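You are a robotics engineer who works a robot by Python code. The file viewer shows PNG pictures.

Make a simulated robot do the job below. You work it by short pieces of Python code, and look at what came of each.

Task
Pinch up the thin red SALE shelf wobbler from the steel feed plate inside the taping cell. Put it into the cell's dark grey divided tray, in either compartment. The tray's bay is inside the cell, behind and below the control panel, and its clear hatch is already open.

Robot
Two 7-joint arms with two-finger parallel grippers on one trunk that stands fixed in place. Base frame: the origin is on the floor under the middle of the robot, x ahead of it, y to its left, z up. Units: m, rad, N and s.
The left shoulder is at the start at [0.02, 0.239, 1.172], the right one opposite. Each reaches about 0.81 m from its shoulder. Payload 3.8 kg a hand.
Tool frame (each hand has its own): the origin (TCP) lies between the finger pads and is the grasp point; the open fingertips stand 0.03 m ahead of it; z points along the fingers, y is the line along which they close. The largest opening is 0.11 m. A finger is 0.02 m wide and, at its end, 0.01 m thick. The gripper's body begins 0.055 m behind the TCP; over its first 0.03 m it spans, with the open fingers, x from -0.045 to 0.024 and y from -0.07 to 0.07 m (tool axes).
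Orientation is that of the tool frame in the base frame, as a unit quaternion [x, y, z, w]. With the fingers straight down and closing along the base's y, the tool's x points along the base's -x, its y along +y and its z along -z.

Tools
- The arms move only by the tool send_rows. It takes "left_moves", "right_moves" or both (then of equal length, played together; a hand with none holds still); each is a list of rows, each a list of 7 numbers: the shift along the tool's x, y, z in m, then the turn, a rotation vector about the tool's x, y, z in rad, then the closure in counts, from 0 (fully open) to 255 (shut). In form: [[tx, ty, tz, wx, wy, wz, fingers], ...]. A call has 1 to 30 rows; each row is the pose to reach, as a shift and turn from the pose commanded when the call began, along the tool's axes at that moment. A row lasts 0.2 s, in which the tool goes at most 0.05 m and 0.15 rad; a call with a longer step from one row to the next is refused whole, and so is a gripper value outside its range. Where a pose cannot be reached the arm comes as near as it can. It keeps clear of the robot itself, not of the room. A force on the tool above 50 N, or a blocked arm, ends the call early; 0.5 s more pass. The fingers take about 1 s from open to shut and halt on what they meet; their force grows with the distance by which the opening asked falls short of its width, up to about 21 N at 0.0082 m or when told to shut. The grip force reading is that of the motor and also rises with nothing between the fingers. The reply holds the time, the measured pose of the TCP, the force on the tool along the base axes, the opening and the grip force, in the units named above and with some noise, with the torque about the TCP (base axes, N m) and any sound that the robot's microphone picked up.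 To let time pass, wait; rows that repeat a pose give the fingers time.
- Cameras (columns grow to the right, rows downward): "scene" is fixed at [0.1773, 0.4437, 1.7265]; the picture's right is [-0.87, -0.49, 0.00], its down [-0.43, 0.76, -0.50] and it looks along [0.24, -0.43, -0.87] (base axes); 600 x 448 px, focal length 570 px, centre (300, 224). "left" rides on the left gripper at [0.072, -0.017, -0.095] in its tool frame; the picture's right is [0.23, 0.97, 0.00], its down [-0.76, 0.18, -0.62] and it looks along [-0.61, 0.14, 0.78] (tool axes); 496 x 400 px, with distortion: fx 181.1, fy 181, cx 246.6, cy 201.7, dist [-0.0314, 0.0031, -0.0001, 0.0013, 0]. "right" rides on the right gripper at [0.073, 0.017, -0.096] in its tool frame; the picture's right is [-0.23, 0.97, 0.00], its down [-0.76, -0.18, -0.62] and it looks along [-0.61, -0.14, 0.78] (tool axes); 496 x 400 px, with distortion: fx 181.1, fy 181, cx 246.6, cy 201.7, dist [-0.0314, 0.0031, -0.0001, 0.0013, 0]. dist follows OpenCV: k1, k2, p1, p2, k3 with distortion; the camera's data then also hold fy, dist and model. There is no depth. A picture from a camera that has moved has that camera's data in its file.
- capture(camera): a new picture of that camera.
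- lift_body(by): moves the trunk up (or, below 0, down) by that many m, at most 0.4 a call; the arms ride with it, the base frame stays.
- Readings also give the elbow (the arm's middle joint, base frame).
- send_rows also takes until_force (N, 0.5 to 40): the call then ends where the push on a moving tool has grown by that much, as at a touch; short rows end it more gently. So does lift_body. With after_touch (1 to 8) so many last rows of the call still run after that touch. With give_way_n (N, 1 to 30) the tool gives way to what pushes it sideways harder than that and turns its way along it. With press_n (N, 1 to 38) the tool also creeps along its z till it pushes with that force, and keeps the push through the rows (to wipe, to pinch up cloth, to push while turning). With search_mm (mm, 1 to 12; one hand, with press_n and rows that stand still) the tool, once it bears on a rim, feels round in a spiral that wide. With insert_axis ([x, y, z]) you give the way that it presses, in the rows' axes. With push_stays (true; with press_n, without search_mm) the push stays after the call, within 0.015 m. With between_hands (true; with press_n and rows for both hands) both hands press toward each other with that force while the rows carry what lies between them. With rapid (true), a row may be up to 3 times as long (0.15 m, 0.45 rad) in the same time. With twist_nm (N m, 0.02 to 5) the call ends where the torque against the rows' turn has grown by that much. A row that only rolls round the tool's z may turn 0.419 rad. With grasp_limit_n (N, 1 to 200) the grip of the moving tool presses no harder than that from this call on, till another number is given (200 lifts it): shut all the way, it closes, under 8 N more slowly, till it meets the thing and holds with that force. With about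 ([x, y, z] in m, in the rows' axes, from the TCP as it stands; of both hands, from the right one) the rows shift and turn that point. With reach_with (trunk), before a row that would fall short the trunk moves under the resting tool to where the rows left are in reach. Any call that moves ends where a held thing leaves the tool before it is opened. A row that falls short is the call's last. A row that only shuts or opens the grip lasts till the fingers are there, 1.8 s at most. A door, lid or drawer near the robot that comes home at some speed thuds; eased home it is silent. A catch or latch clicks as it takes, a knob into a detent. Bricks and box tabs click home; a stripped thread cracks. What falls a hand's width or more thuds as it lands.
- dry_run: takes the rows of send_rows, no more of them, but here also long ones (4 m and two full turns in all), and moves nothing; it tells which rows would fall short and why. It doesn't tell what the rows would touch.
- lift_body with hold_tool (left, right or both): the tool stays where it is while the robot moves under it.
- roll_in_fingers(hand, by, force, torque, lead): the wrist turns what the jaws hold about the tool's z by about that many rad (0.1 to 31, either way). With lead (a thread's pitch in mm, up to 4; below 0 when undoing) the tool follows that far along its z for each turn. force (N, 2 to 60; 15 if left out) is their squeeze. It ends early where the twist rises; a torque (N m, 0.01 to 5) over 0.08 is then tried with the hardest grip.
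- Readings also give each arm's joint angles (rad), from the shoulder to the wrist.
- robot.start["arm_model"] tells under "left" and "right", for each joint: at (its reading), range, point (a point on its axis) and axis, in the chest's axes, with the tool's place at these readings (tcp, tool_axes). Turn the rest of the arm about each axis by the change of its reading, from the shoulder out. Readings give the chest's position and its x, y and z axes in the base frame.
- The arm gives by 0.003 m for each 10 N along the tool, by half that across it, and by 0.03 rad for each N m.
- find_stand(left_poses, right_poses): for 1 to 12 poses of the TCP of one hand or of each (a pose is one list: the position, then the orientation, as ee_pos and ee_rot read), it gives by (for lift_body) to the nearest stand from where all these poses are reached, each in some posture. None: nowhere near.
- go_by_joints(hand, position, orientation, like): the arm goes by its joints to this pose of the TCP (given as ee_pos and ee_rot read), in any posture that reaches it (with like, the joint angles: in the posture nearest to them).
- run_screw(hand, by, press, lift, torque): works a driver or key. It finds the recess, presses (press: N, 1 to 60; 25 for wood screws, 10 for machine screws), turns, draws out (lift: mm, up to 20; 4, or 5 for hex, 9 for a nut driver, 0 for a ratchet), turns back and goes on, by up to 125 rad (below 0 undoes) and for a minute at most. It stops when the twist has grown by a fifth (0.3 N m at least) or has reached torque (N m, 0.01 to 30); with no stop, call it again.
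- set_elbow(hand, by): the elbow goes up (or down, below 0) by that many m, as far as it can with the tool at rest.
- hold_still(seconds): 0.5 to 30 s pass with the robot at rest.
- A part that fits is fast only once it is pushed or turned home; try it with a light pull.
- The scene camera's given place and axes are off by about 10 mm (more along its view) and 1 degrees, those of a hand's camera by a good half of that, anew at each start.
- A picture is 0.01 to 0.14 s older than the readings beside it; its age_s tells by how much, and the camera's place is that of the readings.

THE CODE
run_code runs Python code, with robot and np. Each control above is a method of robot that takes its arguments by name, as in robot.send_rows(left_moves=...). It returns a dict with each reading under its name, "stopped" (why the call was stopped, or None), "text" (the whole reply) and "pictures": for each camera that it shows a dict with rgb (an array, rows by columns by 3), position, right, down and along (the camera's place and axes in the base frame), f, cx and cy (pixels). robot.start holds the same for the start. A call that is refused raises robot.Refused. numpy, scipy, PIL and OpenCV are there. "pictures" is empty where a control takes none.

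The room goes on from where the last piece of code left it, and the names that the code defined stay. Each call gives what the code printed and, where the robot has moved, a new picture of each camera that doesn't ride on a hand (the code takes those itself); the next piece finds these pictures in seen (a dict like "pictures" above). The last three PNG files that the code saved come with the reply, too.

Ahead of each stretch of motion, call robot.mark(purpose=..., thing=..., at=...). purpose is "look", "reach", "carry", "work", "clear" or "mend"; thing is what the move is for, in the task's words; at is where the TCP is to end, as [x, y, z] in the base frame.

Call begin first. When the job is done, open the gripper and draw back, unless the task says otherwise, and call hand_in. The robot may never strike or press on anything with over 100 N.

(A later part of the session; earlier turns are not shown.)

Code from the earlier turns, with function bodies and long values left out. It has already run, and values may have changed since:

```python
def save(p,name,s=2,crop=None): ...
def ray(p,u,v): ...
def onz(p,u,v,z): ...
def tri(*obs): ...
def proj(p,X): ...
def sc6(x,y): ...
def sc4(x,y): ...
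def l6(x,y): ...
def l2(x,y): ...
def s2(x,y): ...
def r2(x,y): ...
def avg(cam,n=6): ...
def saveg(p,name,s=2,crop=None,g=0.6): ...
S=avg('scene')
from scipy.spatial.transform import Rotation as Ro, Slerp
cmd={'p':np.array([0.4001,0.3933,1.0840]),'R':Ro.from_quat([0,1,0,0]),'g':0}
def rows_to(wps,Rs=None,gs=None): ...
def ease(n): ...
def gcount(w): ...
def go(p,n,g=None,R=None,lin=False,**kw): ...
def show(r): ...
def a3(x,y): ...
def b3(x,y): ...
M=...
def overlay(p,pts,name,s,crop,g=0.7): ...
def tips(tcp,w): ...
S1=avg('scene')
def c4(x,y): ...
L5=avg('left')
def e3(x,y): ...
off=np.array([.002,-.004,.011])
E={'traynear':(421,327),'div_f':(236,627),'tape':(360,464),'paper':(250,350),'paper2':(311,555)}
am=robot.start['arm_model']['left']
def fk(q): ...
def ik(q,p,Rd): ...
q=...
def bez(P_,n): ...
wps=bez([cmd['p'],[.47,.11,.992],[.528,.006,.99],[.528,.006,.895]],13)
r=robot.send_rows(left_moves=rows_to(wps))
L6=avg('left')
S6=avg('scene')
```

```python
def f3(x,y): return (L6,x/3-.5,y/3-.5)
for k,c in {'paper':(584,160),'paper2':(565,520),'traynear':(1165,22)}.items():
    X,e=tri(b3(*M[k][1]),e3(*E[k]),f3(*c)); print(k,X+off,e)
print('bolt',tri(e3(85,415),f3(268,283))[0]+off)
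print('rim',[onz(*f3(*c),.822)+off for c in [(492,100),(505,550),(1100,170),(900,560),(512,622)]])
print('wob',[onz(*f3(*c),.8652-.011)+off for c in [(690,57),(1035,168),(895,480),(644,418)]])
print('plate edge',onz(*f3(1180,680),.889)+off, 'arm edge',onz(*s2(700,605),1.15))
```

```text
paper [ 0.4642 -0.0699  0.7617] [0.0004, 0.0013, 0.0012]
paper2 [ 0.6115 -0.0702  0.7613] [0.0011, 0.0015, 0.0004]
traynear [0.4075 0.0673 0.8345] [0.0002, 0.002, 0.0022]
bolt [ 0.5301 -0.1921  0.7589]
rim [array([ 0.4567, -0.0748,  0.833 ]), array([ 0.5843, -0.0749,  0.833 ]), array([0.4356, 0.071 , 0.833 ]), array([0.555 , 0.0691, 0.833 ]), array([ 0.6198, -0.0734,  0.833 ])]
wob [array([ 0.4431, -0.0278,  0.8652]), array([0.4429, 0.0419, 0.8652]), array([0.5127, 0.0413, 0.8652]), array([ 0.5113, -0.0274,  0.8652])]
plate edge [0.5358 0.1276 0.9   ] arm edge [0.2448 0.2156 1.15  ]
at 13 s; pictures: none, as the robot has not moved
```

```python
robot.mark(purpose='carry',thing='red SALE shelf wobbler',at=[0.530,-0.004,0.792])
r=go([.530,-.004,.804],7)
if not r['stopped']:
    wps=[[.530,-.004,z] for z in np.arange(.802,.783,-.002)]
    r=robot.send_rows(left_moves=rows_to(wps),until_force=2.0); show(r)
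L7=avg('left'); saveg(L7,'a.png',3,(0,0,496,400),0.6)
```

```text
stopped: None
t: 15.2
left_ee_pos: [0.5307, -0.0047, 0.8028]
left_ee_rot: [-0.001, 1.0, 0.0, 0.0]
left_contact_force: [-0.8, -0.6, 0.2]
left_torque: [0.02, 0.01, -0.03]
left_gripper_width: 0.02
left_grasp_force: 6.9
left_joint angles: [1.183, -0.03, -1.449, 0.824, 1.196, -1.403, 0.862]
left_elbow: [0.3218, 0.1983, 1.0531]
left joints allow a turn about the tool's z of: [3.84, -2.269]
trunk travel left (down, up): [-0.268, 0.302]
chest position: [-0.0001, 0.0002, 1.1719]
chest axes: [[1.0, 0.0, 0.0], [0.0, 1.0, 0.0], [0.0, 0.0, 1.0]]
stopped: stopped in row 6 (left hand): the force on the tool changed by as much as was asked; the commanded pose now lies on the row's line, as far along as the tool got
t: 16.9
left_ee_pos: [0.5303, -0.0051, 0.7958]
left_ee_rot: [-0.001, 1.0, 0.0, 0.0]
left_contact_force: [-0.5, 0.4, 1.0]
left_torque: [-0.04, 0.01, -0.02]
left_gripper_width: 0.02
left_grasp_force: 6.5
left_joint angles: [1.171, -0.044, -1.449, 0.792, 1.187, -1.389, 0.848]
left_elbow: [0.3176, 0.1973, 1.0524]
left joints allow a turn about the tool's z of: [3.84, -2.269]
trunk travel left (down, up): [-0.268, 0.302]
chest position: [-0.0004, 0.0002, 1.1719]
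chest axes: [[1.0, 0.0, 0.0002], [0.0, 1.0, 0.0], [-0.0002, 0.0, 1.0]]
stopped in row 6 (left hand): the force on the tool changed by as much as was asked; the commanded pose now lies on the row's line, as far along as the tool got
at 17 s; pictures: scene, a.png
```

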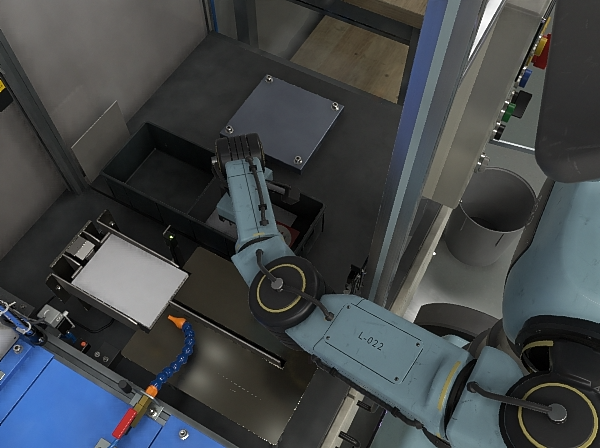

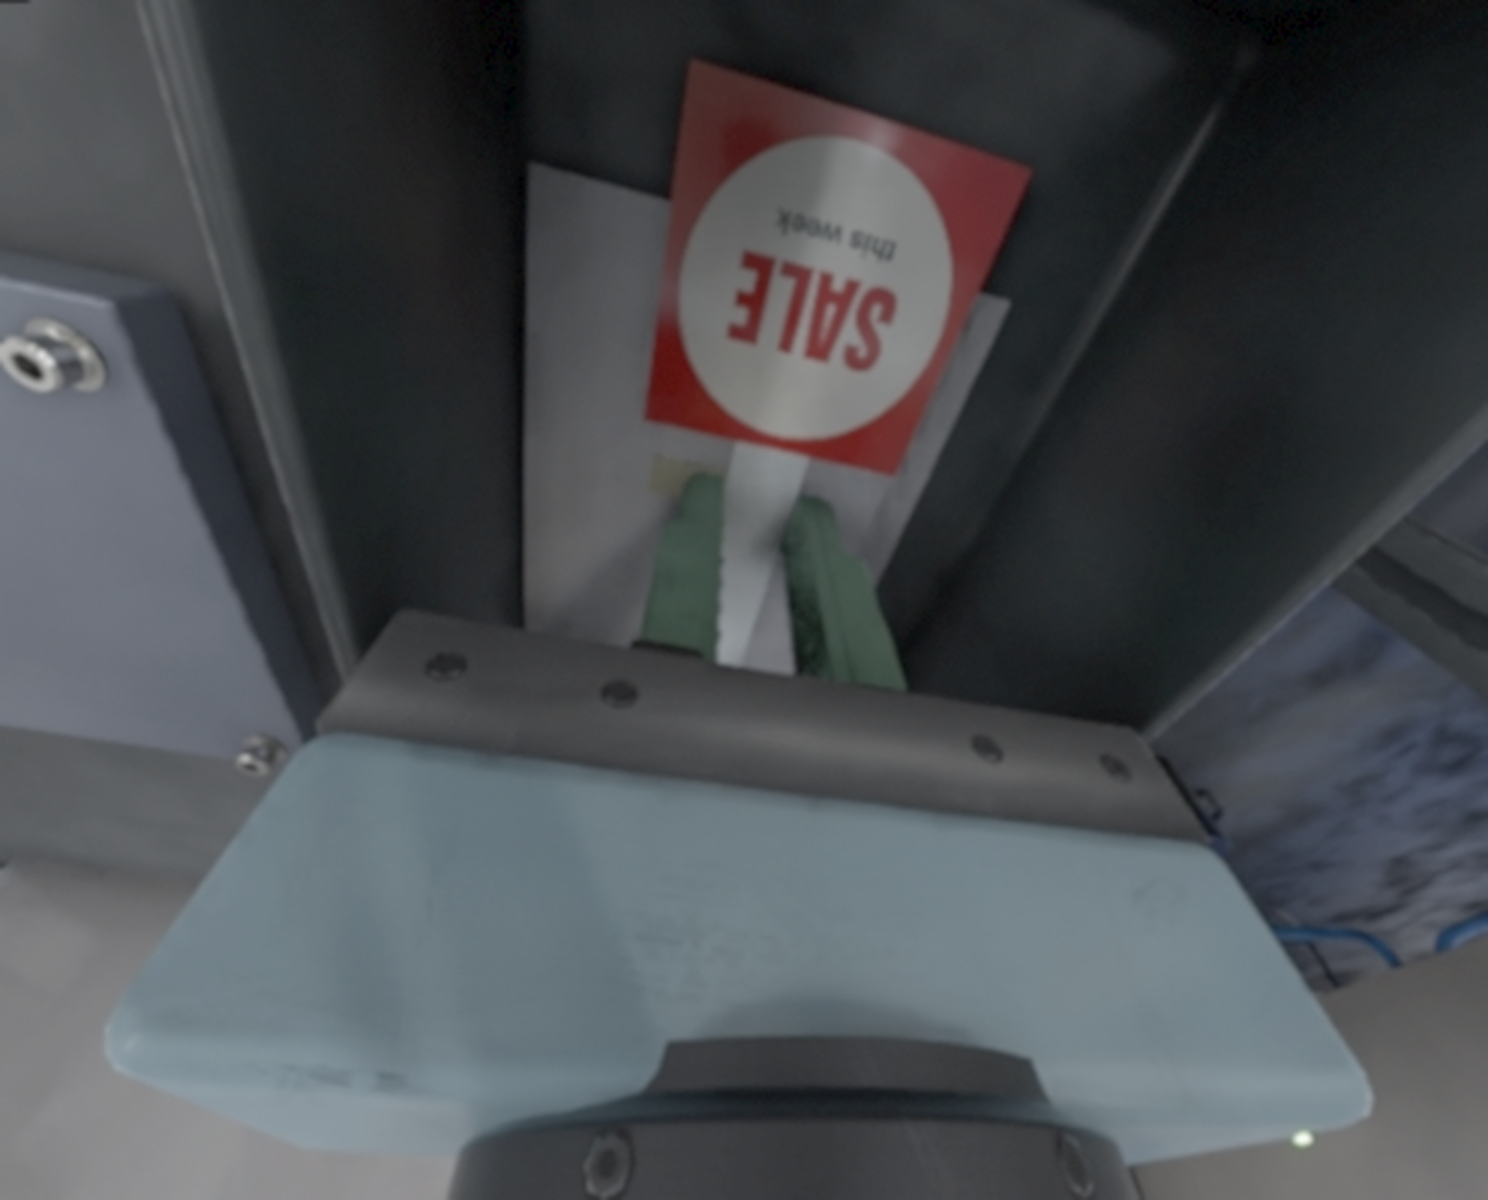

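```python
X,e=tri(e3(*E['paper']),f3(584,160),(L7,530/3-.5,161/3-.5)); print('card',X+off,e)
assert abs((X+off)[2]-.766)<.008
cmd['p']=np.array([.530,-.004,.7958])
robot.mark(purpose='clear',thing='red SALE shelf wobbler',at=[0.41,0.24,1.03])
wps=[[.530,-.004,.7968]]*3+[[.530,-.004,.803],[.530,-.004,.820],[.530,-.004,.848],[.529,-.003,.882],[.527,.001,.918],[.521,.013,.952],[.510,.035,.982],[.494,.068,1.004],[.475,.106,1.018],[.456,.145,1.026],[.438,.182,1.03],[.423,.213,1.03],[.413,.233,1.03],[.41,.24,1.03]]
g4=gcount(.042)
gs=[gcount(.03),g4,g4,g4,g4,g4,g4,120,80,40,0,0,0,0,0,0,0]
r=robot.send_rows(left_moves=rows_to(wps,gs=gs)); cmd.update(p=np.array(wps[-1]),g=0); show(r)
L8=avg('left'); saveg(L8,'a.png',2,(0,0,496,400),0.7)
S8=avg('scene'); saveg(S8,'b.png',4,(60,90,380,330),0.8)
```

```text
card [ 0.4649 -0.0694  0.7608] [0.0023, 0.0003, 0.0021]
stopped: None
t: 20.9
left_ee_pos: [0.4084, 0.2402, 1.0311]
left_ee_rot: [-0.001, 1.0, -0.001, 0.0]
left_contact_force: [0.1, 0.3, -0.5]
left_torque: [-0.01, 0.03, -0.01]
left_gripper_width: 0.1101
left_grasp_force: 0.1
left_joint angles: [1.504, 0.922, -1.307, 1.97, 1.616, -1.778, 1.051]
left_elbow: [0.2371, 0.4782, 1.1584]
left joints allow a turn about the tool's z of: [4.014, -1.92]
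trunk travel left (down, up): [-0.268, 0.302]
chest position: [-0.0, 0.0003, 1.1634]
chest axes: [[1.0, 0.0, 0.0], [0.0, 1.0, 0.0], [0.0, 0.0, 1.0]]
at 21 s; pictures: scene, a.png, b.png
```

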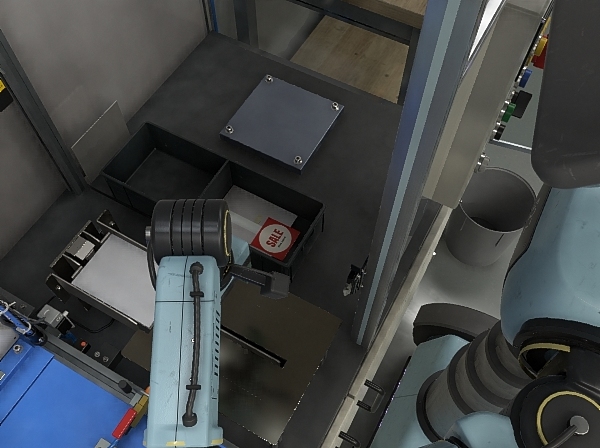

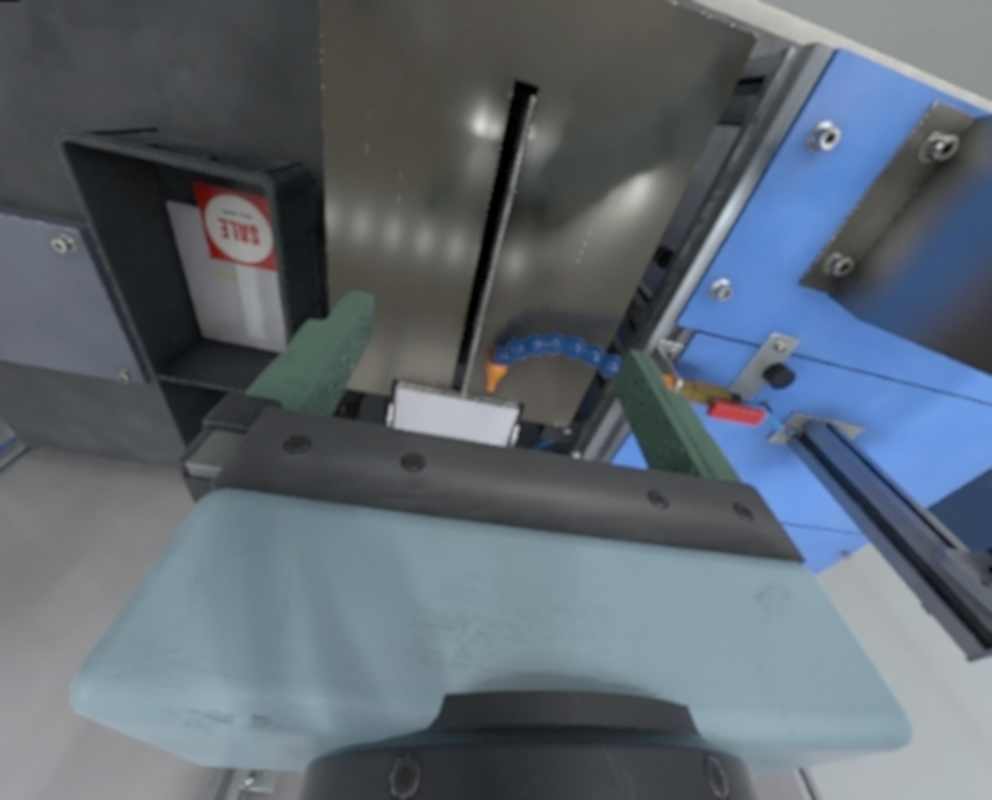

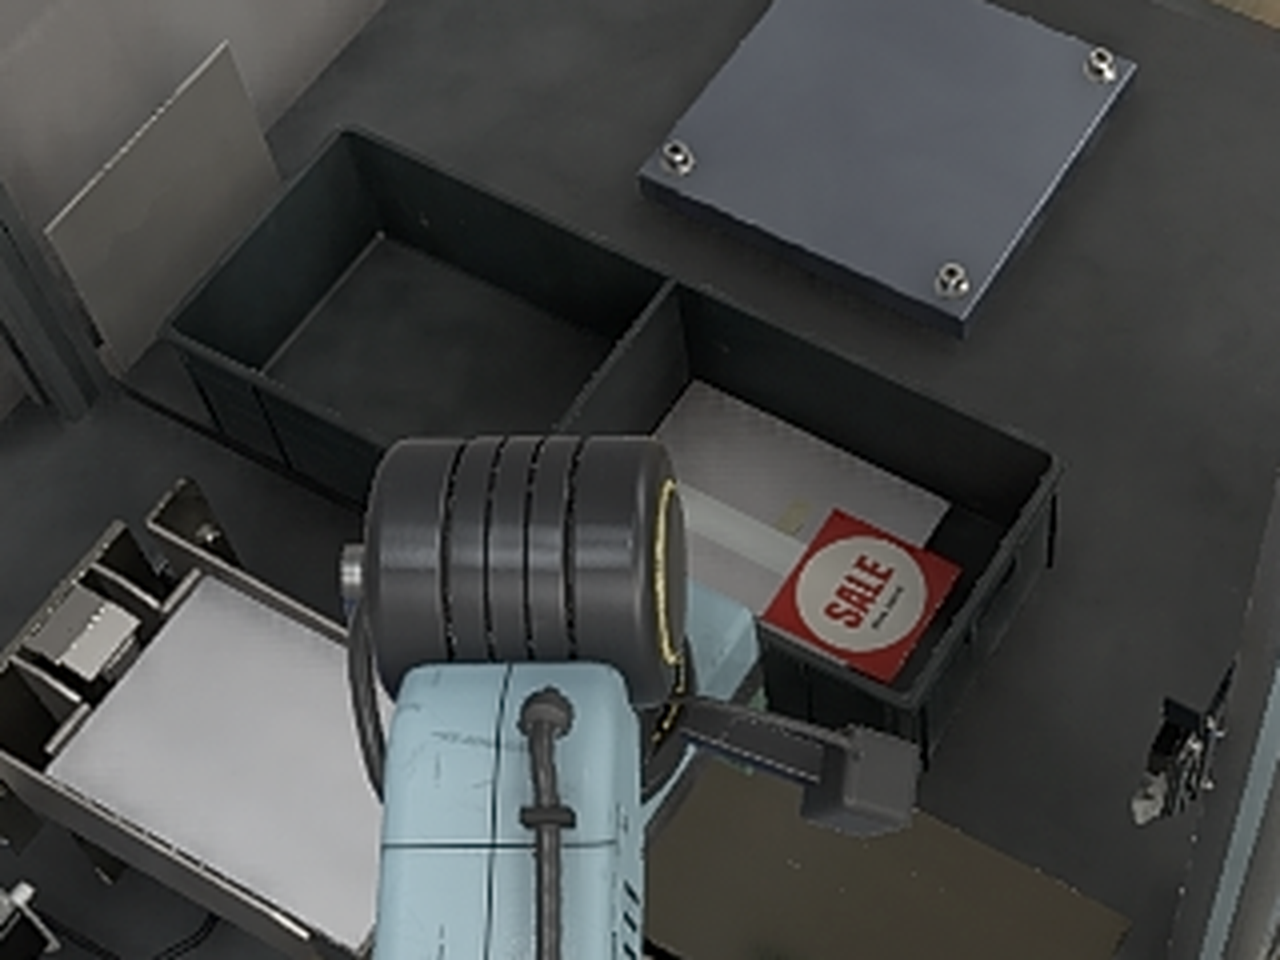

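Request:
hand_in()

```text
Handed in.
```

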